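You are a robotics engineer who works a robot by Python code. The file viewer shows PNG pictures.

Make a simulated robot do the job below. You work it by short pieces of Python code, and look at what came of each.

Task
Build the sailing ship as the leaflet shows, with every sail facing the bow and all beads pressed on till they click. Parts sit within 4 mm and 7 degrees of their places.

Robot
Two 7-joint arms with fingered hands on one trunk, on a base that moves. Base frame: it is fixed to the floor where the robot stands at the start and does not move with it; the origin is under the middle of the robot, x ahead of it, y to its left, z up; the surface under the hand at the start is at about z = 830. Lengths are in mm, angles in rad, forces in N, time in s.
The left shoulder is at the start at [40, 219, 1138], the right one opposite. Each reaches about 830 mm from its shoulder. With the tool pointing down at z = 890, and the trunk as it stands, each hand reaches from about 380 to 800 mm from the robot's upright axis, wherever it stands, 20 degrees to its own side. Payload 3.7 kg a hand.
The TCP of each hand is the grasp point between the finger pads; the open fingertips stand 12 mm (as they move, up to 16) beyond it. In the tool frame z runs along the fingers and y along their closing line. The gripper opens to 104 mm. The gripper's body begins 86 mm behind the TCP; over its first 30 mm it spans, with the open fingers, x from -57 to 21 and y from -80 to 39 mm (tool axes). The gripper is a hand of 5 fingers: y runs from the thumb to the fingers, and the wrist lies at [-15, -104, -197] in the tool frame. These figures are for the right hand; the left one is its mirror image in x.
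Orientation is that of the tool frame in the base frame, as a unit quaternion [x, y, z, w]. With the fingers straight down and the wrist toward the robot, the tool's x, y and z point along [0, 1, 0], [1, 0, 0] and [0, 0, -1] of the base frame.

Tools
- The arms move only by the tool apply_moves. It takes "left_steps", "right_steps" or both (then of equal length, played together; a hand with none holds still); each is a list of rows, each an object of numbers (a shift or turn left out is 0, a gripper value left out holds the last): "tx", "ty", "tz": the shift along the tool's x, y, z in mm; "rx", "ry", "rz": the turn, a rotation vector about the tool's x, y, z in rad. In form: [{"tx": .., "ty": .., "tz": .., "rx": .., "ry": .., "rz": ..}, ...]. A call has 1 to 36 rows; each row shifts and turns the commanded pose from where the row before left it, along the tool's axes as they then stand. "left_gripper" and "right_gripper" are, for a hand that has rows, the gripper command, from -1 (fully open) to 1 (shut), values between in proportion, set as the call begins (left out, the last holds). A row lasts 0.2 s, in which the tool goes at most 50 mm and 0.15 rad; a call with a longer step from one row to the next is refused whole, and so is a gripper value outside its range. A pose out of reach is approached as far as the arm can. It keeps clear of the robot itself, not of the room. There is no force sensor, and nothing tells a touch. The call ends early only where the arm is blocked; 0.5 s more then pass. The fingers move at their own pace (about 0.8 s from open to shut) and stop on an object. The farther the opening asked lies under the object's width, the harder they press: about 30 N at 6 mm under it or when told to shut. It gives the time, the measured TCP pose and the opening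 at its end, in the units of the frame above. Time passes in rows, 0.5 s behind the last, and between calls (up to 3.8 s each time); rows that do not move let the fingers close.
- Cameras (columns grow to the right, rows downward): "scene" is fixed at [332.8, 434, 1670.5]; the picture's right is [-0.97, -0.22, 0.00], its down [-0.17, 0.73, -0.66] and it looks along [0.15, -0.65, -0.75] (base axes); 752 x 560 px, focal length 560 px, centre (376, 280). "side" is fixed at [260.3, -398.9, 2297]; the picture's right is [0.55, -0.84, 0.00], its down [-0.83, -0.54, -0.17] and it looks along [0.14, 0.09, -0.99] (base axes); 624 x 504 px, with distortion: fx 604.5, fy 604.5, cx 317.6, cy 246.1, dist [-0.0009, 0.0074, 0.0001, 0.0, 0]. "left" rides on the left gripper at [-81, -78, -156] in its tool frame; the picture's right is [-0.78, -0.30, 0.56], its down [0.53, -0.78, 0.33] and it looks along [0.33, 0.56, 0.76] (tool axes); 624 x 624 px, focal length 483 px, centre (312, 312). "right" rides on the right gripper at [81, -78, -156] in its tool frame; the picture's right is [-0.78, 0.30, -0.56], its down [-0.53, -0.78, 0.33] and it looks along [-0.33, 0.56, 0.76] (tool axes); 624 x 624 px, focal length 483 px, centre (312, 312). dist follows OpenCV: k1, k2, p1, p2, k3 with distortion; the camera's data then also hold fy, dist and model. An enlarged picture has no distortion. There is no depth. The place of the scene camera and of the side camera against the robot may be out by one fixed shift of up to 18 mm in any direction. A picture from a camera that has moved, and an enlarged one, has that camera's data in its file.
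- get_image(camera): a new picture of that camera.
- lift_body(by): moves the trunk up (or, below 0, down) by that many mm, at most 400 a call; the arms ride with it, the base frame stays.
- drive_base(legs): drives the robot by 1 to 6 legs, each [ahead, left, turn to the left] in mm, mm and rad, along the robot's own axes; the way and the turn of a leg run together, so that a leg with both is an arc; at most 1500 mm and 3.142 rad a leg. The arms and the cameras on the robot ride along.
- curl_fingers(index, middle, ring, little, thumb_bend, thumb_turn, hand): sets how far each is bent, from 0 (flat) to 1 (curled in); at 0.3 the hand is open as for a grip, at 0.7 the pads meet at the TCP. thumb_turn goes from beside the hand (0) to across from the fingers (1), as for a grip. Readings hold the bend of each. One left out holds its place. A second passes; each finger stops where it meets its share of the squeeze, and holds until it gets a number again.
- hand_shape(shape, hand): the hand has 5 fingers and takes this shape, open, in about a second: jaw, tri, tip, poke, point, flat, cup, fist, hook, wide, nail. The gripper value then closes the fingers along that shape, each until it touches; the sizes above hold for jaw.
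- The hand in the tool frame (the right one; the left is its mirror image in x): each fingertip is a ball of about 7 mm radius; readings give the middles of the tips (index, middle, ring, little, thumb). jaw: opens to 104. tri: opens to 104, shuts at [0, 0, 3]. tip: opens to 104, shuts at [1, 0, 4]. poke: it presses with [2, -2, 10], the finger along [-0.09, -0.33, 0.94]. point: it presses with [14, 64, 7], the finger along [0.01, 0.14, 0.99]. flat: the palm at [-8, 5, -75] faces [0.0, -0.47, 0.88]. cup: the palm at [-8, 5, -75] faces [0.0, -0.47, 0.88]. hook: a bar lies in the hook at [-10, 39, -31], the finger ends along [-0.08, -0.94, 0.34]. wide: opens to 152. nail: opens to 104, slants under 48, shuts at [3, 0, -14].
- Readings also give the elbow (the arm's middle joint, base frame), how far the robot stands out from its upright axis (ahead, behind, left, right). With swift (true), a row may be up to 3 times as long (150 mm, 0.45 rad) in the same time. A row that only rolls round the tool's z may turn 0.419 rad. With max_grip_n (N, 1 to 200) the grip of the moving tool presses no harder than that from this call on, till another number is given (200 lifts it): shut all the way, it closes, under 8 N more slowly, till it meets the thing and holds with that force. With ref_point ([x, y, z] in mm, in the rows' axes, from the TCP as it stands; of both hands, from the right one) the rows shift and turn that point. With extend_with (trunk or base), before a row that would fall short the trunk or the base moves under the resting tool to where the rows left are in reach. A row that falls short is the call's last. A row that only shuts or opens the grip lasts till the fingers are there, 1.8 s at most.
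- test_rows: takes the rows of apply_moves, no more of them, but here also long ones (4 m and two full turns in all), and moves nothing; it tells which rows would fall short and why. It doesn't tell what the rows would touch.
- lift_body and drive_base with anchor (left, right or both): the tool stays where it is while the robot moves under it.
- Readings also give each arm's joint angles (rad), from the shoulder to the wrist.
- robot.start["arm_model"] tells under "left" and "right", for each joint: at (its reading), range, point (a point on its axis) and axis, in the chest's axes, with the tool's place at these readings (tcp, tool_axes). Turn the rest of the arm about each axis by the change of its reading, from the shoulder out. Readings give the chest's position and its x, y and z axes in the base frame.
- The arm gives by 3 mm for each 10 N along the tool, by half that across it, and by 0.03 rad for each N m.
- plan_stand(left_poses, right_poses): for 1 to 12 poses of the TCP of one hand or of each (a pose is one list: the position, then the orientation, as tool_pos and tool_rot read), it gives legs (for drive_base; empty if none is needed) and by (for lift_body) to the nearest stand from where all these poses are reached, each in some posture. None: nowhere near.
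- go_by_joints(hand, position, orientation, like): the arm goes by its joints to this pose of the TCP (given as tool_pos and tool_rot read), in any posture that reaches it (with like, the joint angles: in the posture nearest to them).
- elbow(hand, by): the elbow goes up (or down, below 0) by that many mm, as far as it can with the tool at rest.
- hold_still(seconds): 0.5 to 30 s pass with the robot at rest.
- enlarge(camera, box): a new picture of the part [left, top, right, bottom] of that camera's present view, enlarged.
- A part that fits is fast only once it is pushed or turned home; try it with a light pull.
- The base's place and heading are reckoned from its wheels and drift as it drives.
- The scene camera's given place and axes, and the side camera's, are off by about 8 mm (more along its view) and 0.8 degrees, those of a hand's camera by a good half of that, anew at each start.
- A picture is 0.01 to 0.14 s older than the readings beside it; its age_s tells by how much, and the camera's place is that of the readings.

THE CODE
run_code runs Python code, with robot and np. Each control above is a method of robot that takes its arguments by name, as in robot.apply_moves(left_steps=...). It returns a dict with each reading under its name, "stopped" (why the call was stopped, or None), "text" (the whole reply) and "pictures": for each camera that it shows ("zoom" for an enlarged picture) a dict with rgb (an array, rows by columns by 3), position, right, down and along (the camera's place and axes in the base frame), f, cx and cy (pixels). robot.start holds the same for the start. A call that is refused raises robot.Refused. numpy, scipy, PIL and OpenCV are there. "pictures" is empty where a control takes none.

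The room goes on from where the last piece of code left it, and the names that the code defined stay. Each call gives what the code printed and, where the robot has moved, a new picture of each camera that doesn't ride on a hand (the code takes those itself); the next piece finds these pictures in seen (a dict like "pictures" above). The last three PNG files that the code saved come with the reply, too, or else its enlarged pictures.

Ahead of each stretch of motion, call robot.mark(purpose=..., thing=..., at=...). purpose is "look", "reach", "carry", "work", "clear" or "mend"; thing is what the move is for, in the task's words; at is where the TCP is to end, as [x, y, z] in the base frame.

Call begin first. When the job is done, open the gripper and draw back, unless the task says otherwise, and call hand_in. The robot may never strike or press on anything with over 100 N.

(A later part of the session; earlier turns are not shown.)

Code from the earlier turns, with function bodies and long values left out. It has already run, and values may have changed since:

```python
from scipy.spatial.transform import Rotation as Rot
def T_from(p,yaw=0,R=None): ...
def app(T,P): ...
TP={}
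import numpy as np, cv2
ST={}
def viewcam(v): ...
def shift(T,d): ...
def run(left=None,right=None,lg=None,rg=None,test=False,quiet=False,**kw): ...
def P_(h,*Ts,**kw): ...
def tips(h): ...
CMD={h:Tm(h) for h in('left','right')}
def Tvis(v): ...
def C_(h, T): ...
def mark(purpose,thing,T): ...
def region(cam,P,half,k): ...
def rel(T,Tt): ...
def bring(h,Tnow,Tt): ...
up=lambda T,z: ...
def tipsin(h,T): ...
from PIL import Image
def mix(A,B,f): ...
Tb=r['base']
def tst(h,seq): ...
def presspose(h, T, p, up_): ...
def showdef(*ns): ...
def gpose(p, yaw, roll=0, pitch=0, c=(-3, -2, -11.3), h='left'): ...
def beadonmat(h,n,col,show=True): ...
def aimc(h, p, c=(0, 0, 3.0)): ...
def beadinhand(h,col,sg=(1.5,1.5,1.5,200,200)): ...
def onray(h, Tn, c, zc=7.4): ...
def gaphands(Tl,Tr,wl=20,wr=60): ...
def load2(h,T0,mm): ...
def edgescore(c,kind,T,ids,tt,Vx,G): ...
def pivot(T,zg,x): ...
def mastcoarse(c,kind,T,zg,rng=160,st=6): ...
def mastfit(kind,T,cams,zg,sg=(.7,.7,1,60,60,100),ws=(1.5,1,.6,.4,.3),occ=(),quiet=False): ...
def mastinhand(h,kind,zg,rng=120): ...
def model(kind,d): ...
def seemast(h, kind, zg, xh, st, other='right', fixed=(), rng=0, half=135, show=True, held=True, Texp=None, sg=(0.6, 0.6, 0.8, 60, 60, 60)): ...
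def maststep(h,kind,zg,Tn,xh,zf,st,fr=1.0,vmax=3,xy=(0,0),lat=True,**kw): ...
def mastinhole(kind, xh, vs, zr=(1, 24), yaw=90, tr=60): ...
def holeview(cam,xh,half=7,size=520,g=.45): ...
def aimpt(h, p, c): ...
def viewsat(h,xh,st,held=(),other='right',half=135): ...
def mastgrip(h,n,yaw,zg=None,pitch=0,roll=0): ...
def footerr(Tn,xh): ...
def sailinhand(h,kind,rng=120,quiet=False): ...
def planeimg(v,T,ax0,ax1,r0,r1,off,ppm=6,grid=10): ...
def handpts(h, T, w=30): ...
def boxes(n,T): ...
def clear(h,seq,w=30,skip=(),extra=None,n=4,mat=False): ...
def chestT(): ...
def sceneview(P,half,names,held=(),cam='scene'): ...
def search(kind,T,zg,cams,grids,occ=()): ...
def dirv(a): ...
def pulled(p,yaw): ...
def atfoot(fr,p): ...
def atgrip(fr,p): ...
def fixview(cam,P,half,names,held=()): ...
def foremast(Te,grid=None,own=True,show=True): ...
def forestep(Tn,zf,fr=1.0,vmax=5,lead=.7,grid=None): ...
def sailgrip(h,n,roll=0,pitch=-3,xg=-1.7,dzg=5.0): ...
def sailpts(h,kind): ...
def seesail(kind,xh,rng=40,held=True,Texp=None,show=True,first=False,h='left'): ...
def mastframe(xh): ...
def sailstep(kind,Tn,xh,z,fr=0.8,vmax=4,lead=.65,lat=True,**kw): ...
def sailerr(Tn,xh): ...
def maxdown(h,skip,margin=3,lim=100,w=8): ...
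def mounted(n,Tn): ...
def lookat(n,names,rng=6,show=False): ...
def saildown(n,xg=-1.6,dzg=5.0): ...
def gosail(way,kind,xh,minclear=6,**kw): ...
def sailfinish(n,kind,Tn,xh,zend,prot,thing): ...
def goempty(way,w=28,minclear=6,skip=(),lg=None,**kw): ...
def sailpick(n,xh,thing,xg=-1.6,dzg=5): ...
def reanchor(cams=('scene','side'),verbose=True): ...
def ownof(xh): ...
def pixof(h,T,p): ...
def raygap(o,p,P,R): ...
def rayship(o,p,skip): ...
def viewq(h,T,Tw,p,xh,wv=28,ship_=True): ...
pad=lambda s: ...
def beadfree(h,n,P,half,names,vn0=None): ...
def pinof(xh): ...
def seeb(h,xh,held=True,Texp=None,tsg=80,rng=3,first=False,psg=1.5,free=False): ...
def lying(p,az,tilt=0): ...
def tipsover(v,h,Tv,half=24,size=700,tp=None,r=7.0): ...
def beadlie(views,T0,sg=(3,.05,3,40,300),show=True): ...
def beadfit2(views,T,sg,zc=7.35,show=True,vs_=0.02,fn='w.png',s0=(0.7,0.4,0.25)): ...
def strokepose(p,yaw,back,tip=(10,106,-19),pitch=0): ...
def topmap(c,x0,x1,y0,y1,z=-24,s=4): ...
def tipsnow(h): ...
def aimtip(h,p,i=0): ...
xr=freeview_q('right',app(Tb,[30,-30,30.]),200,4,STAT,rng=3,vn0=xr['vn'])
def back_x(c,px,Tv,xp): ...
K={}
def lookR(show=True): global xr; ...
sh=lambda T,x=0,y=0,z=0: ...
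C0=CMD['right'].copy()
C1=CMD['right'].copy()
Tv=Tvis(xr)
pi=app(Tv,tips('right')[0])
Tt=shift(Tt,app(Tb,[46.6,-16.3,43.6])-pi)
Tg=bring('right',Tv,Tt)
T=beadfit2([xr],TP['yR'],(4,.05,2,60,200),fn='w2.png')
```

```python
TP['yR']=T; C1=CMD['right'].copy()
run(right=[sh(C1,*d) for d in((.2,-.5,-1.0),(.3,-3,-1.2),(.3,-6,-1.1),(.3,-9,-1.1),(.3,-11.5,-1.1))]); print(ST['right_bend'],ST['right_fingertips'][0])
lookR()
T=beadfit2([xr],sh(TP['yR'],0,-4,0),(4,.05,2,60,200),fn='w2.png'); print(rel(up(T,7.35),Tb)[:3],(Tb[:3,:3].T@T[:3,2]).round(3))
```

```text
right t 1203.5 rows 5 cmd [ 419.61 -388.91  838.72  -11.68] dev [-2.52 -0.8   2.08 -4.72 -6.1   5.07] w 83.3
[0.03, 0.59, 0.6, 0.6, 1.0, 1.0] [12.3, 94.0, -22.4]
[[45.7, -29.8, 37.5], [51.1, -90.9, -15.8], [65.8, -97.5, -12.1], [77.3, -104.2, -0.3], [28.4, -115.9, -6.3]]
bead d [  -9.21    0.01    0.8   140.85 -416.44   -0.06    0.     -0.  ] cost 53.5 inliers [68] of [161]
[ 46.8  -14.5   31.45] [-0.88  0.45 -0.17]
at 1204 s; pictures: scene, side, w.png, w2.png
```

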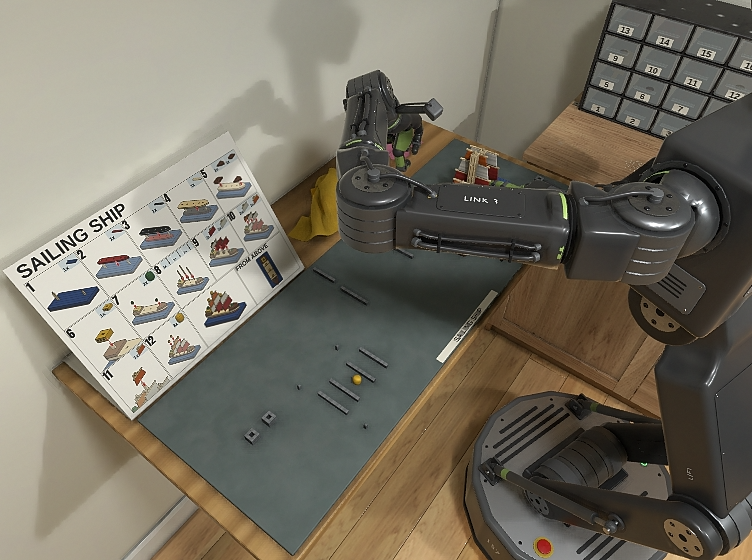

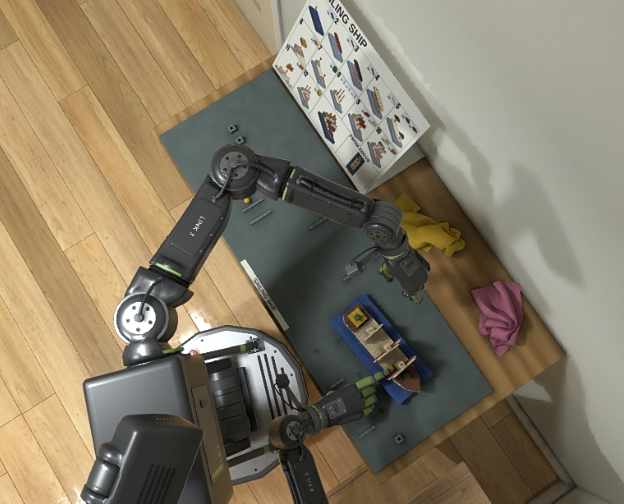

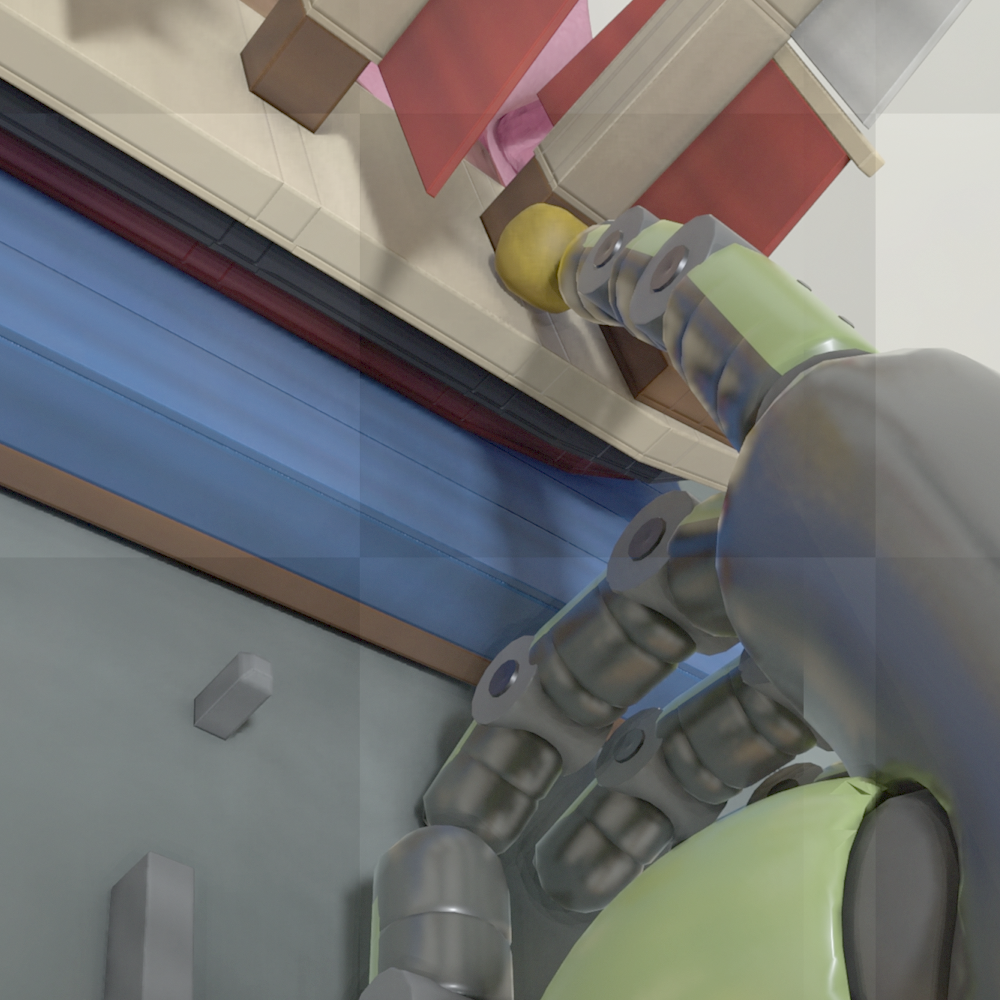

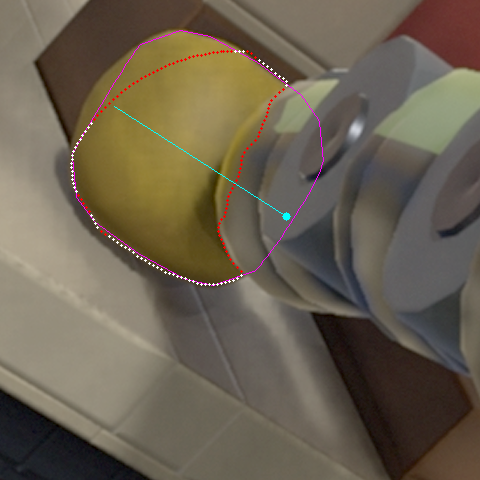

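```python
T=beadfit2([xr],lying(app(Tb,[46.3,-14.,31.45]),np.pi),(3,.05,3,60,300),fn='w2.png'); print(rel(up(T,7.35),Tb)[:3],(Tb[:3,:3].T@T[:3,2]).round(3))
vs_=region('side',app(Tb,[40,-20,30.]),50,6); vs_['vn']=np.zeros(6); Image.fromarray(topmap(viewcam(vs_),0,80,-55,25,z=33,s=11)).save('w.png')
print(tipsnow('right')[1])
```

```text
bead d [   0.32    0.01   -0.4   197.07 -821.54   -0.08    0.     -0.  ] cost 46.1 inliers [102] of [175]
[ 46.7  -14.32  31.46] [-0.66  0.73 -0.17]
[[ 11.43  95.93 -23.73]
 [-11.01  20.15   3.17]
 [-26.83  21.38   0.47]
 [-39.95  23.37 -11.73]
 [  2.81  -2.92 -16.79]]
at 1204 s; pictures: scene, side, w2.png, w.png
```

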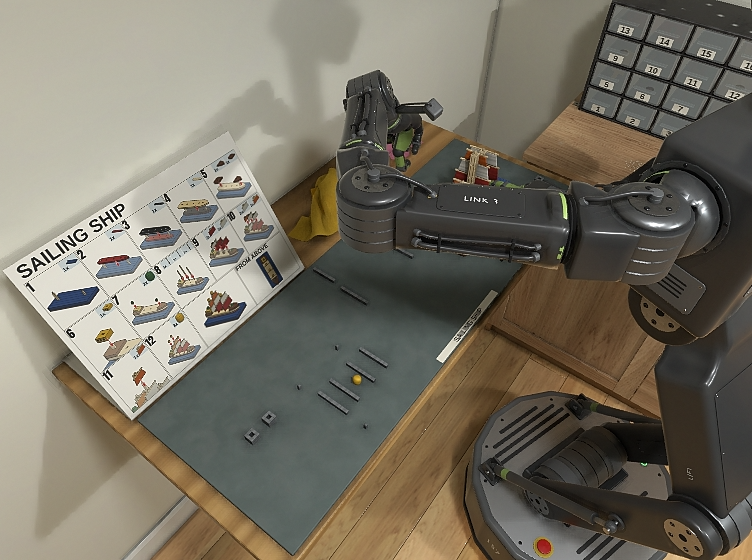

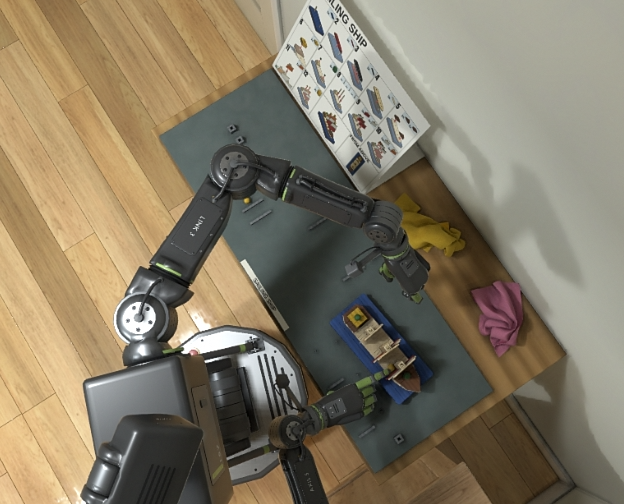

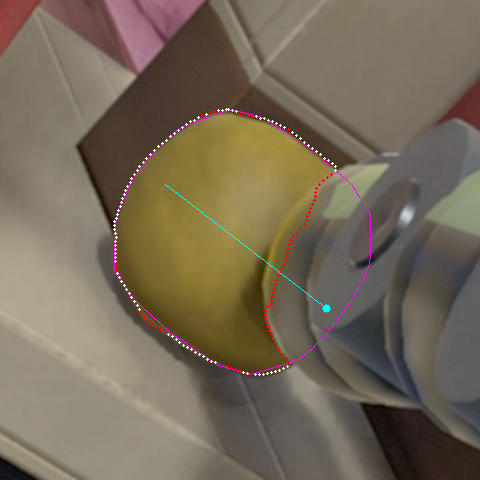

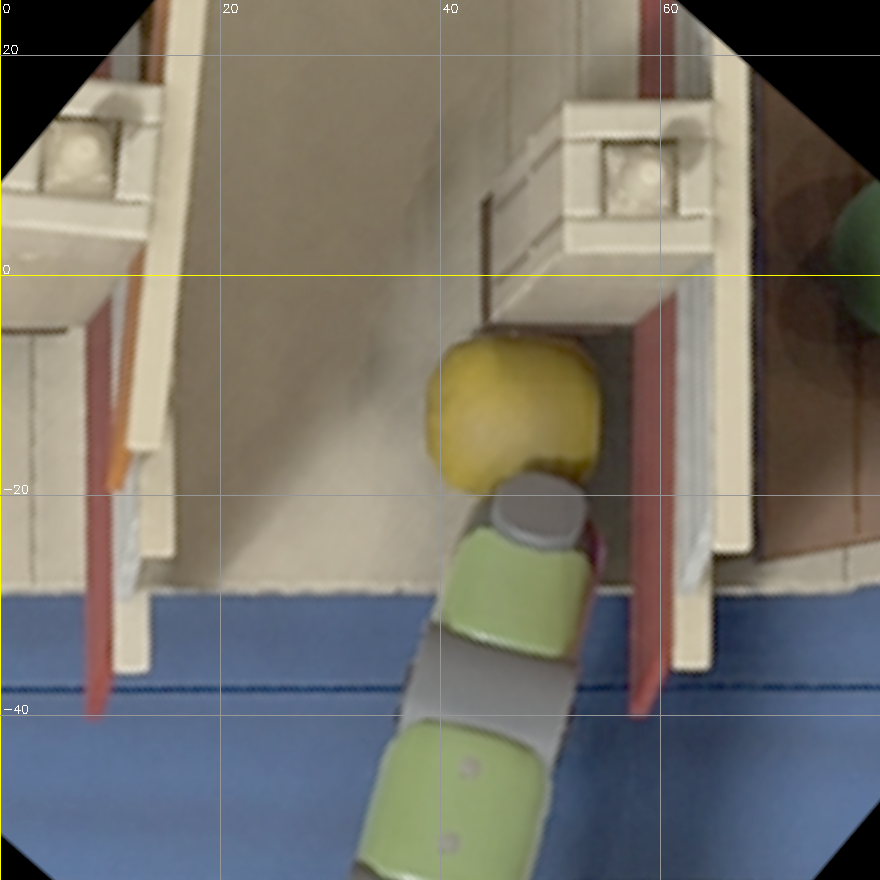

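```python
TP['yR']=lying(app(Tb,[46.7,-13.8,31.45]),np.pi)
pi=app(np.linalg.inv(Tb)@Tvis(xr),[11.8,96.6,-25.2]); d=np.array([48.6,-18.4,46.5])-pi; print(pi,d); C1=CMD['right'].copy()
mark('mend','yellow bead',sh(C1,*d))
run(right=[sh(C1,0,-.5,2.5),sh(C1,d[0]*.3,1.5,d[2]+1),sh(C1,d[0]*.7,d[1]*.65,d[2]+1.5),sh(C1,*d)]); print(ST['right_bend'],ST['right_fingertips'][0])
lookR()
def lookbead(fn='w2.png',sg=(4,.05,4,150,400)):
    T=beadfit2([xr],TP['yR'],sg,fn=fn); print('bead',rel(up(T,7.35),Tb)[:3],(Tb[:3,:3].T@T[:3,2]).round(3))
    vs_=region('side',app(Tb,[35,-20,30.]),55,6); vs_['vn']=np.zeros(6); Image.fromarray(topmap(viewcam(vs_),-5,75,-55,25,z=33,s=8)).save('w3.png'); return T
T=lookbead()
```

```text
[ 46.56 -28.69  41.06] [ 2.04 10.29  5.44]
right t 1205.2 rows 4 cmd [ 430.06 -389.75  844.16  -11.68] dev [-1.13 -1.35  1.64 -7.15 -1.6   8.02] w 85.0
[0.01, 0.6, 0.6, 0.6, 1.0, 1.0] [12.0, 95.4, -23.5]
[[49.1, -18.1, 44.7], [53.3, -80.4, -10.5], [68.7, -86.5, -6.5], [80.2, -93.2, 5.4], [31.3, -104.9, -0.6]]
bead d [  -0.57    0.02   -0.48  175.62 -137.91   -0.18    0.     -0.  ] cost 110.4 inliers [111] of [202]
bead [ 47.18 -13.23  31.47] [-0.97  0.14 -0.17]
at 1205 s; pictures: scene, side, w.png, w2.png, w3.png
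```

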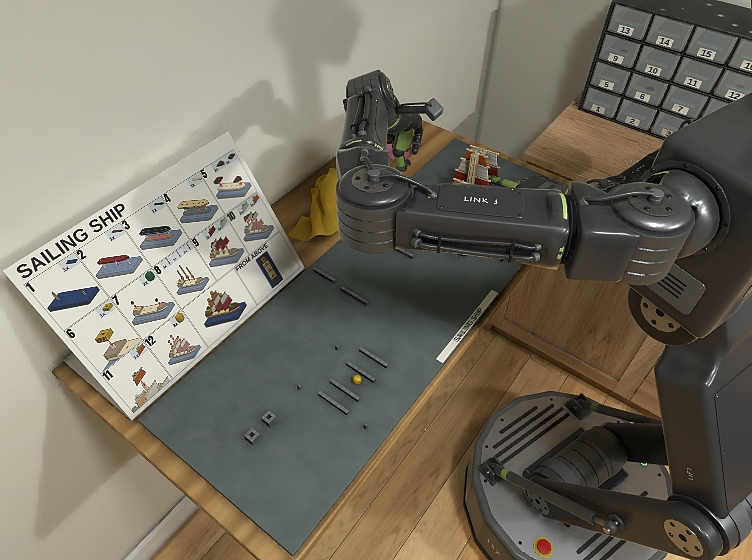

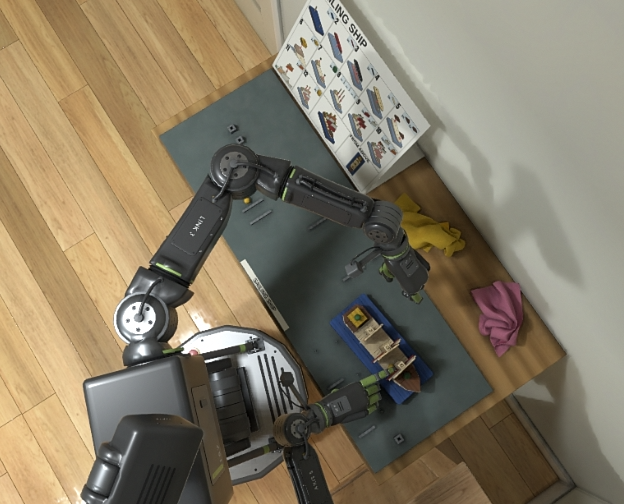

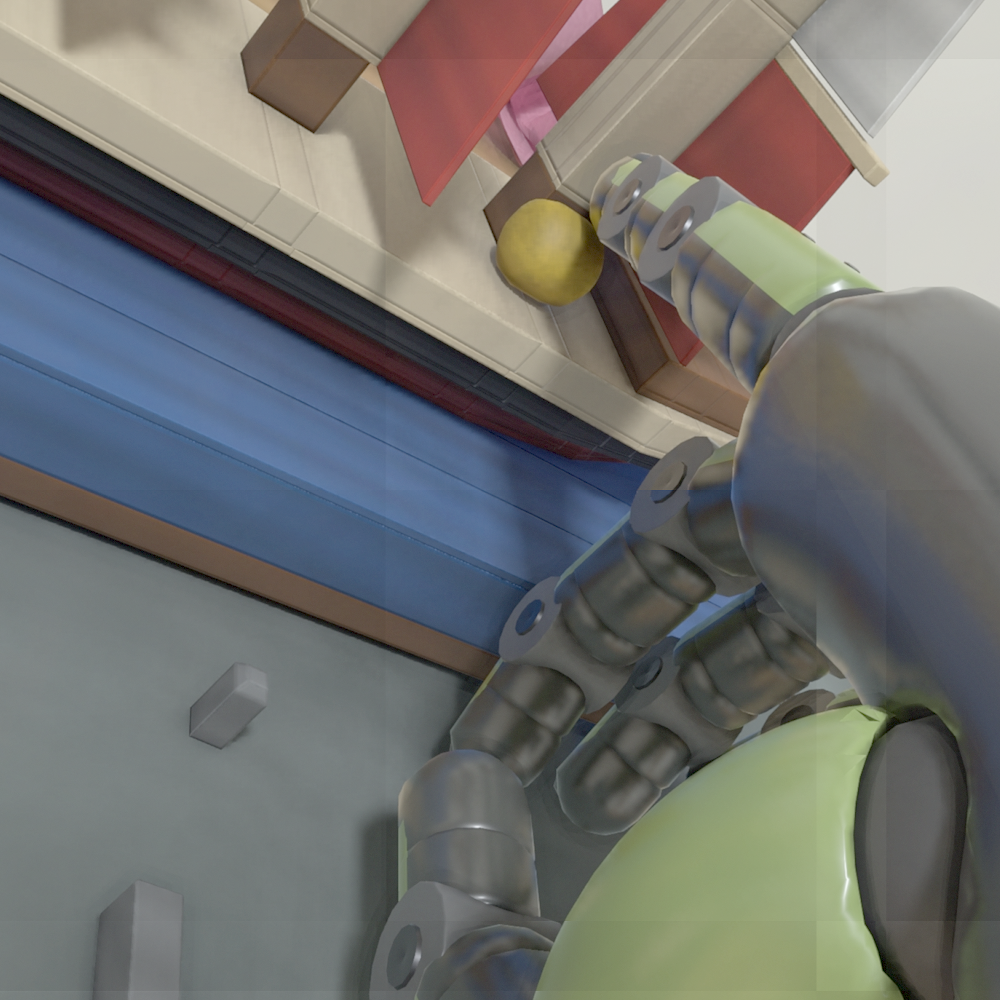

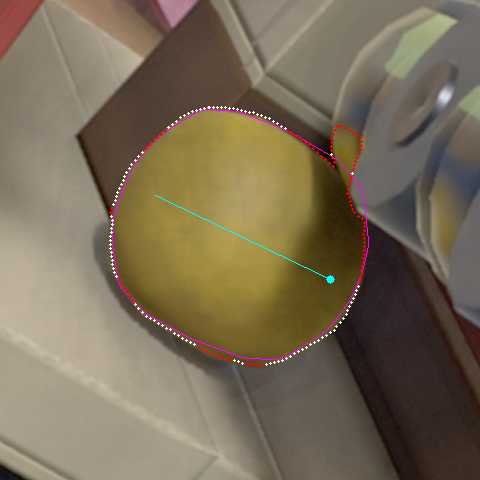

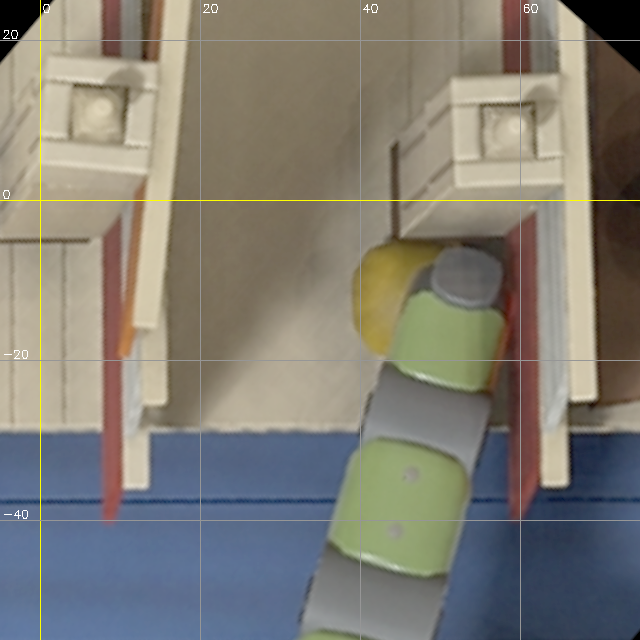

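```python
C1=CMD['right'].copy()
run(right=[sh(C1,*d) for d in((0,.2,-1.6),(-1.2,.4,-2.0),(-4,.4,-2.0),(-7.5,.4,-2.0),(-11,.4,-2.0))]); print(ST['right_bend'],ST['right_fingertips'][0])
lookR(); TP['yR']=sh(TP['yR'],-4,0,0); T=lookbead()
```

```text
right t 1206.9 rows 5 cmd [ 429.19 -378.78  842.16  -11.68] dev [-2.73 -1.4   0.94 -6.58 -1.54  5.38] w 89.2
[0.0, 0.6, 0.6, 0.6, 1.0, 1.0] [11.8, 98.0, -27.8]
[[39.0, -17.6, 47.6], [42.9, -80.4, -12.8], [58.2, -86.5, -8.7], [69.8, -93.3, 3.2], [20.8, -104.9, -2.9]]
bead d [ -0.06   0.01  -4.47 -59.85 172.68  -0.04   0.    -0.  ] cost 15.2 inliers [152] of [179]
bead [ 47.17 -13.74  31.46] [-0.98 -0.17  0.06]
at 1207 s; pictures: scene, side, w.png, w2.png, w3.png
```

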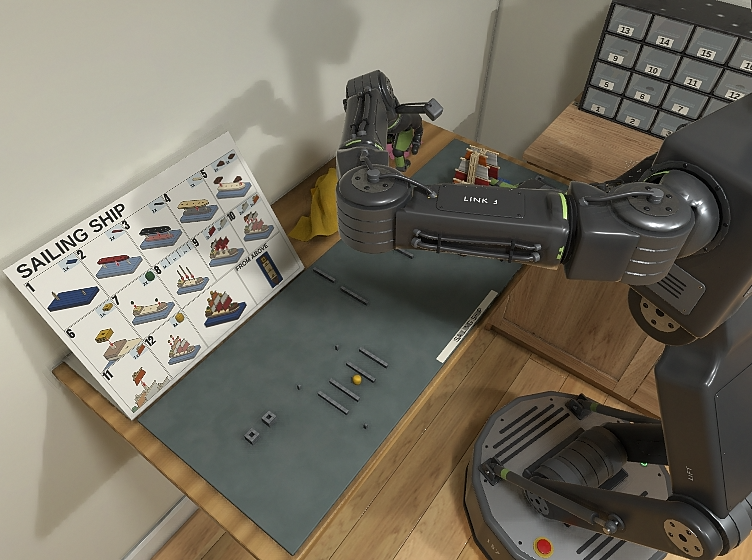

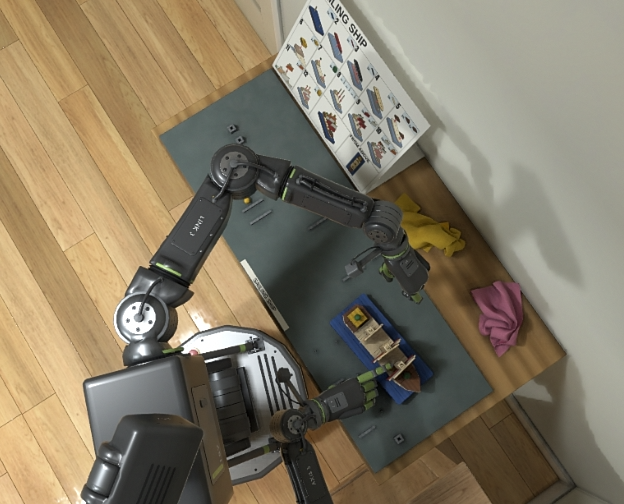

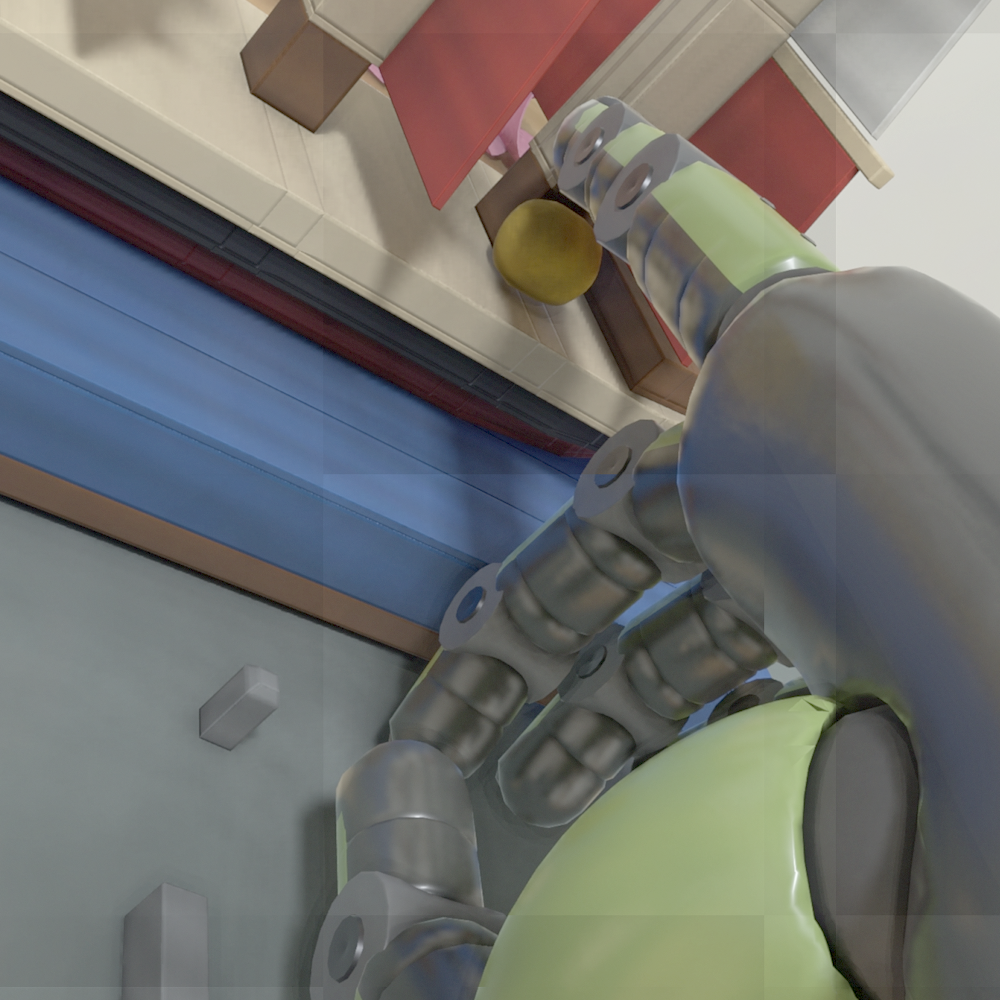

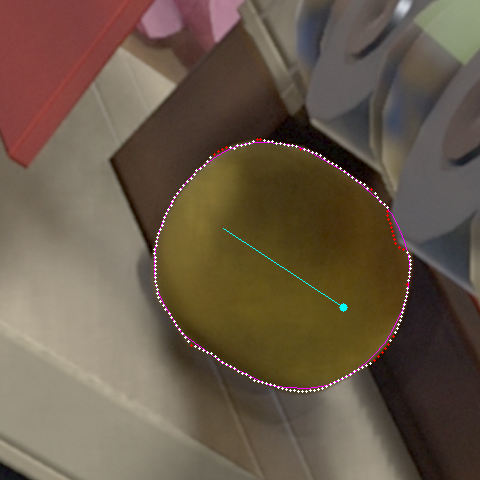

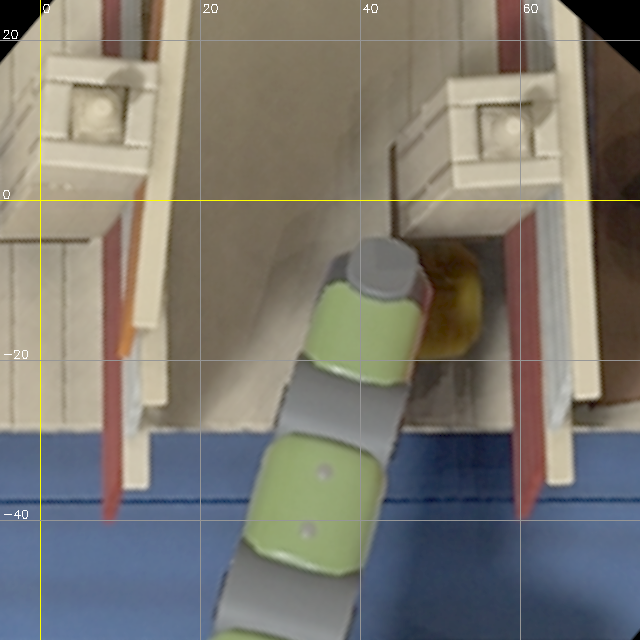

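```python
TP['yR']=lying(app(Tb,[47.2,-13.7,31.45]),np.pi); TIP=np.array([11.8,96.6,-25.2])
def sp(p,rel_,back): return strokepose(p,6.5+rel_,back,tip=TIP)
way=[sp([36,-34,45],-19,22),sp([43,-46,34],-24,16),sp([50,-37,32.3],-25,14)]
for T in way+[sp([54.5,-26.5,32],-25,14),sp([44,-22,32],-25,14)]: print({n:app(np.linalg.inv(Tb)@T,p).round().tolist() for n,p in K.items() if n in('mDIP','m','r','t','tIP','iDIP')})
seq=P_('right',*[C_('right',T) for T in way],vmax=7,acc=4,vend=3,wmax=.04,rnd=5); tst('right',seq)
```

```text
{'mDIP': [40.0, -90.0, 5.0], 'iDIP': [32.0, -48.0, 50.0], 'tIP': [9.0, -146.0, 2.0], 'm': [37.0, -98.0, -11.0], 'r': [53.0, -104.0, -7.0], 't': [15.0, -122.0, -0.0]}
{'mDIP': [40.0, -106.0, -1.0], 'iDIP': [38.0, -59.0, 41.0], 'tIP': [5.0, -158.0, 3.0], 'm': [36.0, -115.0, -15.0], 'r': [52.0, -122.0, -11.0], 't': [13.0, -136.0, -2.0]}
{'mDIP': [46.0, -98.0, -0.0], 'iDIP': [45.0, -49.0, 40.0], 'tIP': [9.0, -150.0, 5.0], 'm': [42.0, -107.0, -15.0], 'r': [57.0, -115.0, -11.0], 't': [18.0, -127.0, -0.0]}
{'mDIP': [50.0, -88.0, -1.0], 'iDIP': [50.0, -39.0, 39.0], 'tIP': [14.0, -139.0, 5.0], 'm': [46.0, -97.0, -15.0], 'r': [61.0, -104.0, -11.0], 't': [23.0, -117.0, -0.0]}
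{'mDIP': [40.0, -83.0, -1.0], 'iDIP': [39.0, -34.0, 39.0], 'tIP': [3.0, -135.0, 5.0], 'm': [36.0, -92.0, -15.0], 'r': [51.0, -100.0, -11.0], 't': [12.0, -112.0, -0.0]}
9 every row is in reach
right
at 1207 s; pictures: scene, side
```

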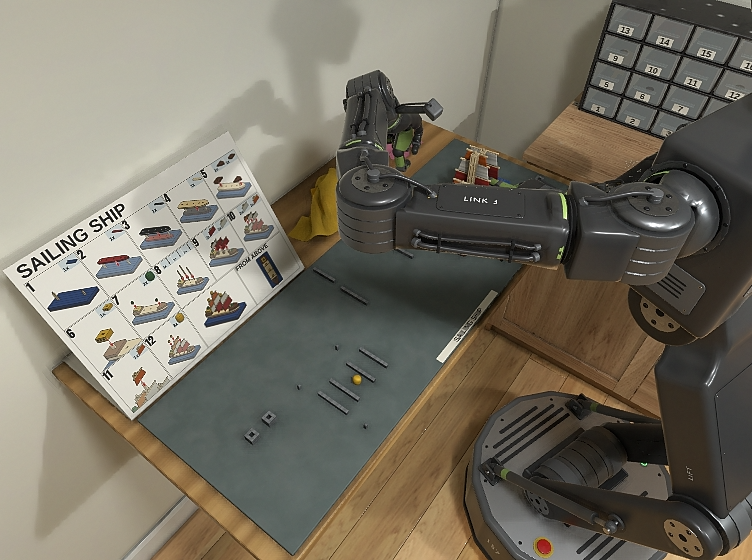

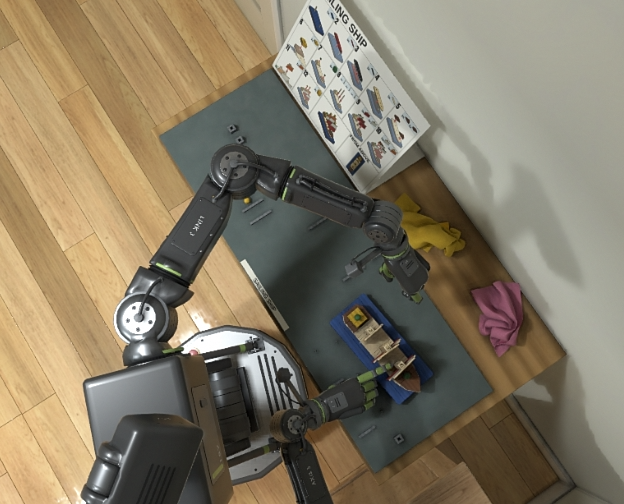

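```python
way=[sp([38,-31,45],-21,21),sp([44,-38,35.5],-27,16),sp([49.5,-35.5,32.5],-30,14)]
seq=P_('right',*[C_('right',T) for T in way],vmax=6,acc=4,vend=3,wmax=.045,rnd=4); mark('mend','yellow bead',way[-1]); run(right=seq); print(ST['right_bend'],ST['right_fingertips'][0])
lookR(); T=lookbead()
```

```text
right t 1209.2 rows 9 cmd [ 407.19 -370.71  843.75  -23.9 ] dev [-2.27 -1.29  2.55 -3.95 -1.27  4.22] w 85.6
[0.0, 0.6, 0.6, 0.6, 0.5, 1.0] [11.9, 96.0, -23.9]
[[48.8, -35.1, 31.4], [34.9, -104.3, -14.1], [49.0, -112.9, -10.1], [59.9, -120.3, 2.0], [9.3, -121.9, 0.7]]
bead d [-0.45  0.01 -1.16 28.57 -6.43 -0.07  0.   -0.  ] cost 11.0 inliers [158] of [181]
bead [ 48.36 -13.25  31.46] [-1.    0.01 -0.03]
at 1209 s; pictures: scene, side, w.png, w2.png, w3.png
```

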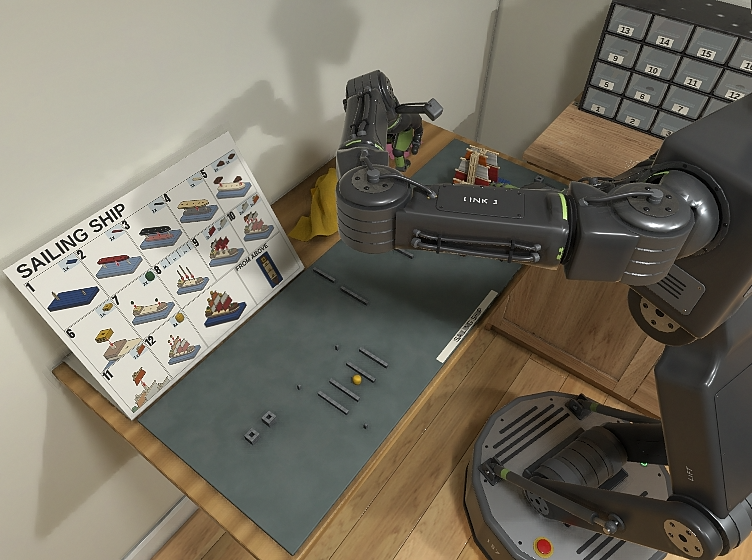

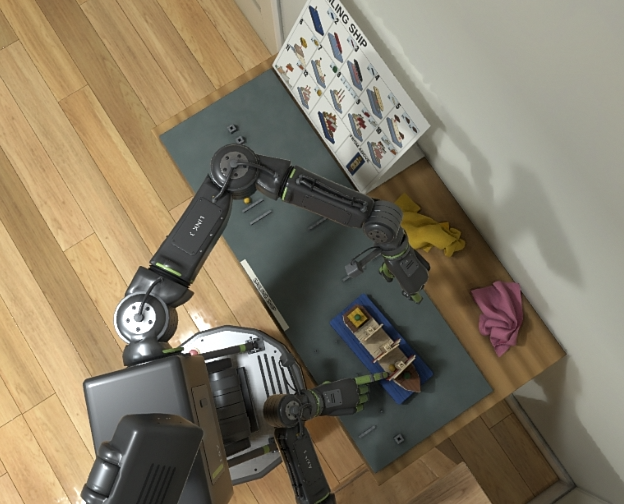

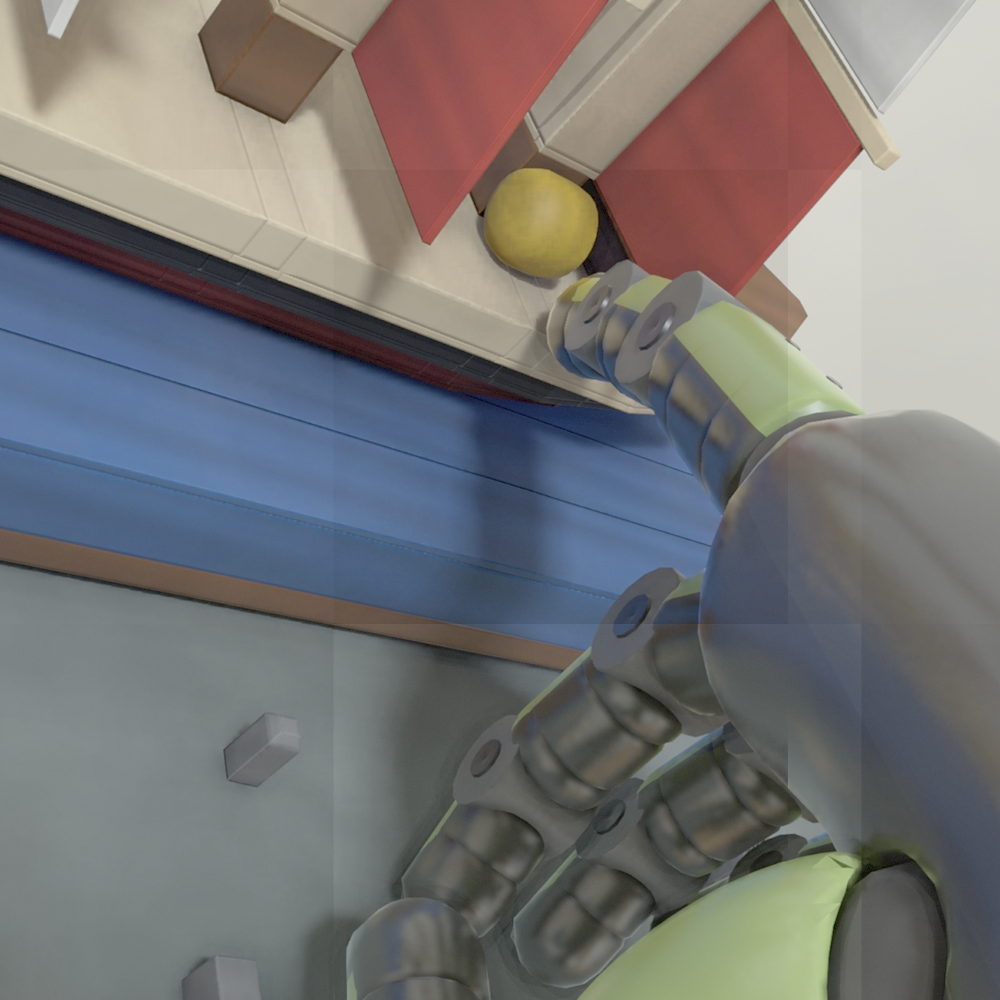

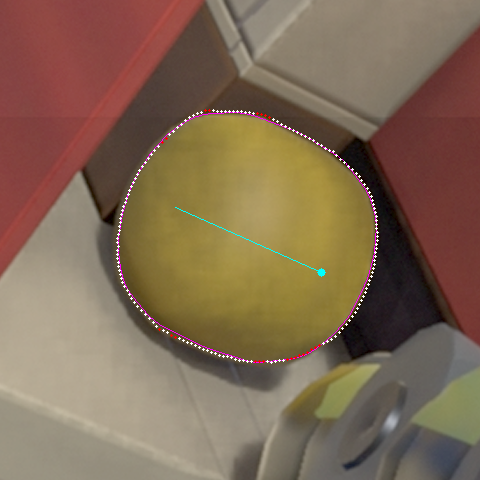

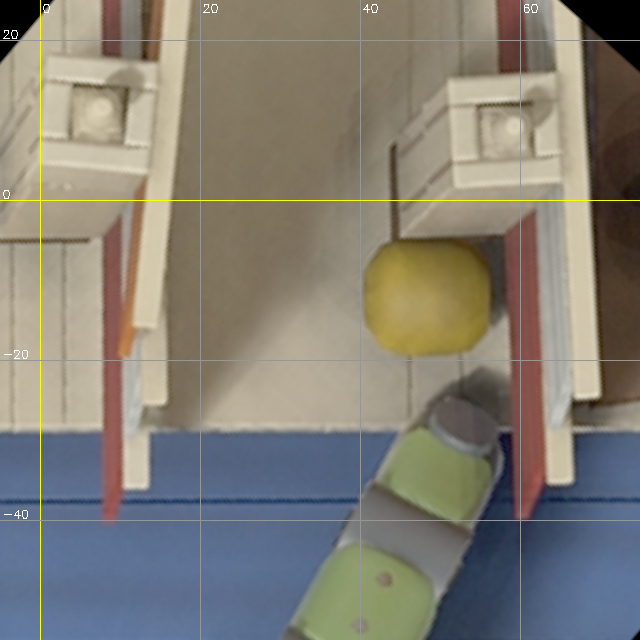

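```python
TP['yR']=T; p0=tipsin('right',Tb)[0]; C1=CMD['right'].copy()
pts=[(51.5,-33.5,32),(54,-30.5,32),(54.6,-27.6,32),(53.5,-27.2,32),(50.5,-27.2,32),(47,-27,32),(43.5,-26.6,32),(40.5,-26,32)]
run(right=[sh(C1,*(np.array(p)-p0)) for p in pts]); print(ST['right_bend'],ST['right_fingertips'][0])
lookR(); TP['yR']=sh(TP['yR'],-10,2,0)
try: T=lookbead()
except Exception as e: print(e)
```

```text
right t 1211.2 rows 8 cmd [ 415.25 -361.39  844.36  -23.9 ] dev [-1.58 -0.91  3.04 -3.95 -1.27  4.22] w 85.3
[0.01, 0.6, 0.6, 0.6, 1.0, 1.0] [12.7, 95.6, -23.4]
[[39.0, -25.7, 31.4], [25.9, -95.1, -13.5], [40.0, -103.8, -9.4], [50.9, -111.1, 2.7], [0.2, -112.7, 1.4]]
bead d [  1.48  -0.     2.49 244.33 104.74   0.01  -0.     0.  ] cost 55.5 inliers [21] of [137]
bead [ 35.87 -12.72  31.38] [-0.96 -0.1  -0.27]
at 1211 s; pictures: scene, side, w.png, w2.png, w3.png
```

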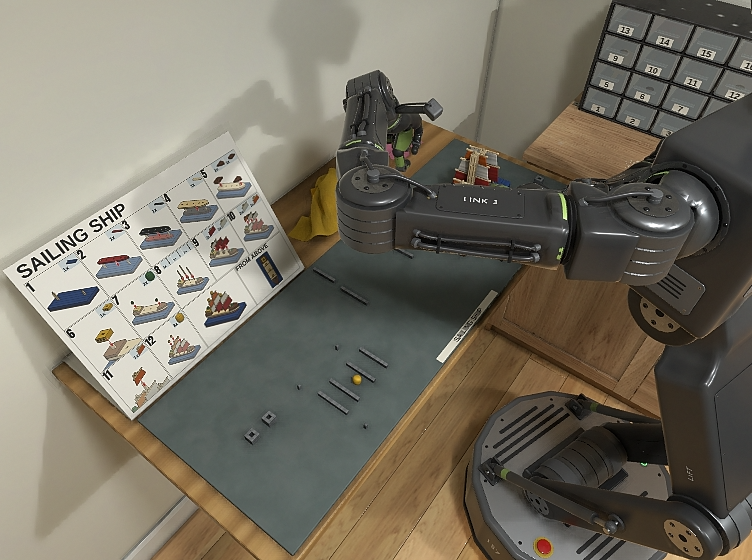

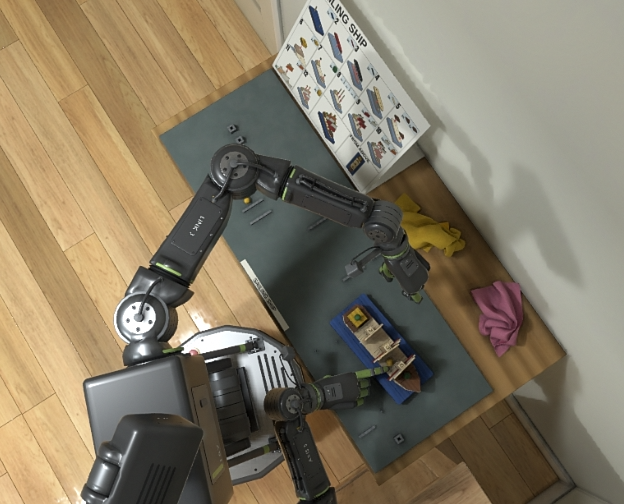

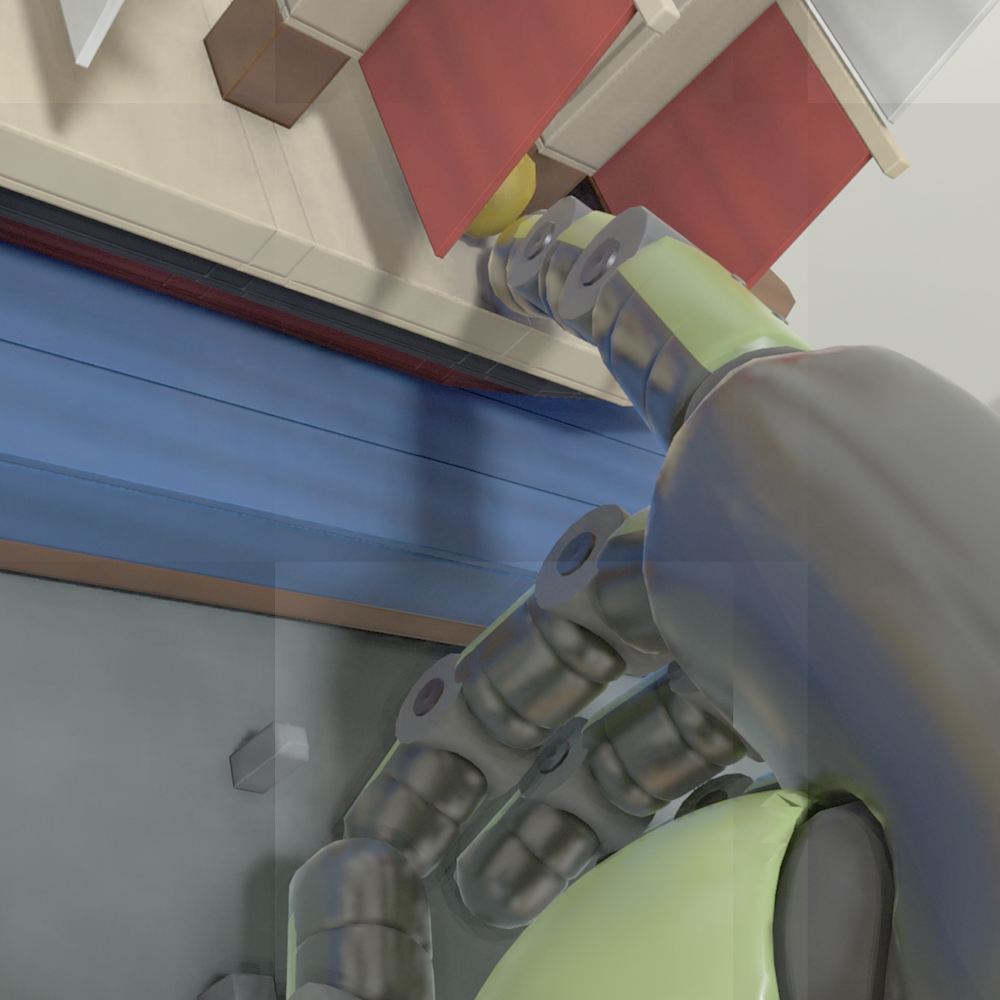

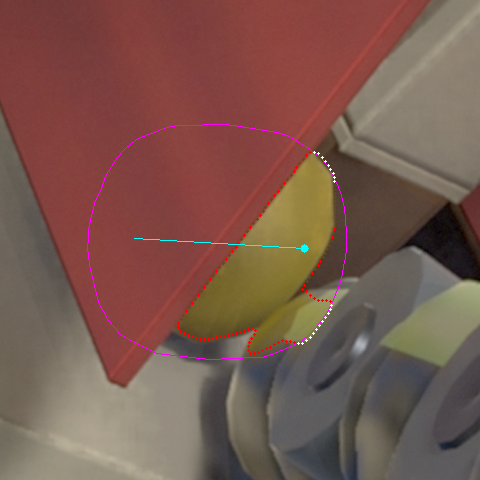

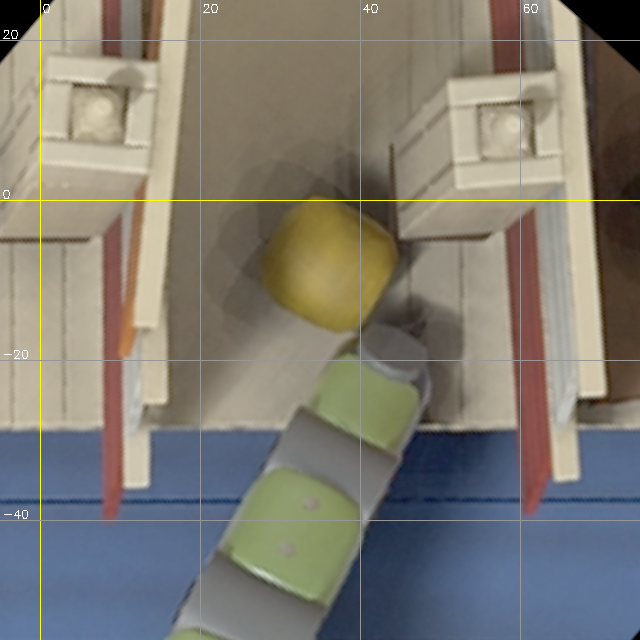

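```python
TP['yR']=lying(app(Tb,[36,-9.3,31.45]),np.pi-0.6)
way=[sp([39,-29,39],-28,13),sp([37,-25,51],-22,8),sp([34.8,-6,52],-13,2),sp([34.8,2.5,43],-12,0)]
for T in way: print({n:app(np.linalg.inv(Tb)@T,p).round().tolist() for n,p in K.items() if n in('mDIP','mPIP','m','t','iDIP','iPIP')})
seq=P_('right',*[C_('right',T) for T in way],vmax=7,acc=4,vend=3,wmax=.06,rnd=5); tst('right',seq)
mark('mend','yellow bead',way[-1]); run(right=seq); print(ST['right_bend'],ST['right_fingertips'][0])
lookR()
try: T=lookbead()
except Exception as e: print(e)
```

```text
{'mDIP': [31.0, -90.0, 7.0], 'mPIP': [34.0, -85.0, 36.0], 'iDIP': [33.0, -41.0, 47.0], 'iPIP': [24.0, -60.0, 58.0], 'm': [26.0, -100.0, -7.0], 't': [2.0, -118.0, 8.0]}
{'mDIP': [35.0, -89.0, 24.0], 'mPIP': [38.0, -81.0, 52.0], 'iDIP': [33.0, -37.0, 60.0], 'iPIP': [26.0, -56.0, 73.0], 'm': [31.0, -100.0, 11.0], 't': [9.0, -119.0, 29.0]}
{'mDIP': [42.0, -72.0, 32.0], 'mPIP': [44.0, -61.0, 59.0], 'iDIP': [33.0, -17.0, 62.0], 'iPIP': [30.0, -36.0, 78.0], 'm': [39.0, -85.0, 20.0], 't': [21.0, -105.0, 40.0]}
{'mDIP': [43.0, -64.0, 25.0], 'mPIP': [45.0, -52.0, 51.0], 'iDIP': [33.0, -9.0, 53.0], 'iPIP': [30.0, -27.0, 70.0], 'm': [40.0, -77.0, 14.0], 't': [23.0, -97.0, 35.0]}
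11 every row is in reach
right 
right t 1213.7 rows 11 cmd [ 430.55 -379.76  876.29   -5.81] dev [-1.22  0.28  1.91  0.73  1.43  8.65] w 85.3
[0.01, 0.6, 0.6, 0.6, 1.0, 1.0] [12.0, 95.6, -24.6]
[[34.7, 1.8, 42.6], [41.3, -76.7, 13.7], [57.5, -79.6, 17.7], [70.8, -80.4, 29.7], [23.2, -97.1, 34.8]]
bead d [ 0.37 -0.   -0.14 25.43 -1.7   0.07 -0.    0.  ] cost 20.9 inliers [111] of [160]
bead [35.9  -9.69 31.45] [-0.82  0.57 -0.03]
at 1214 s; pictures: scene, side, w.png, w2.png, w3.png
```

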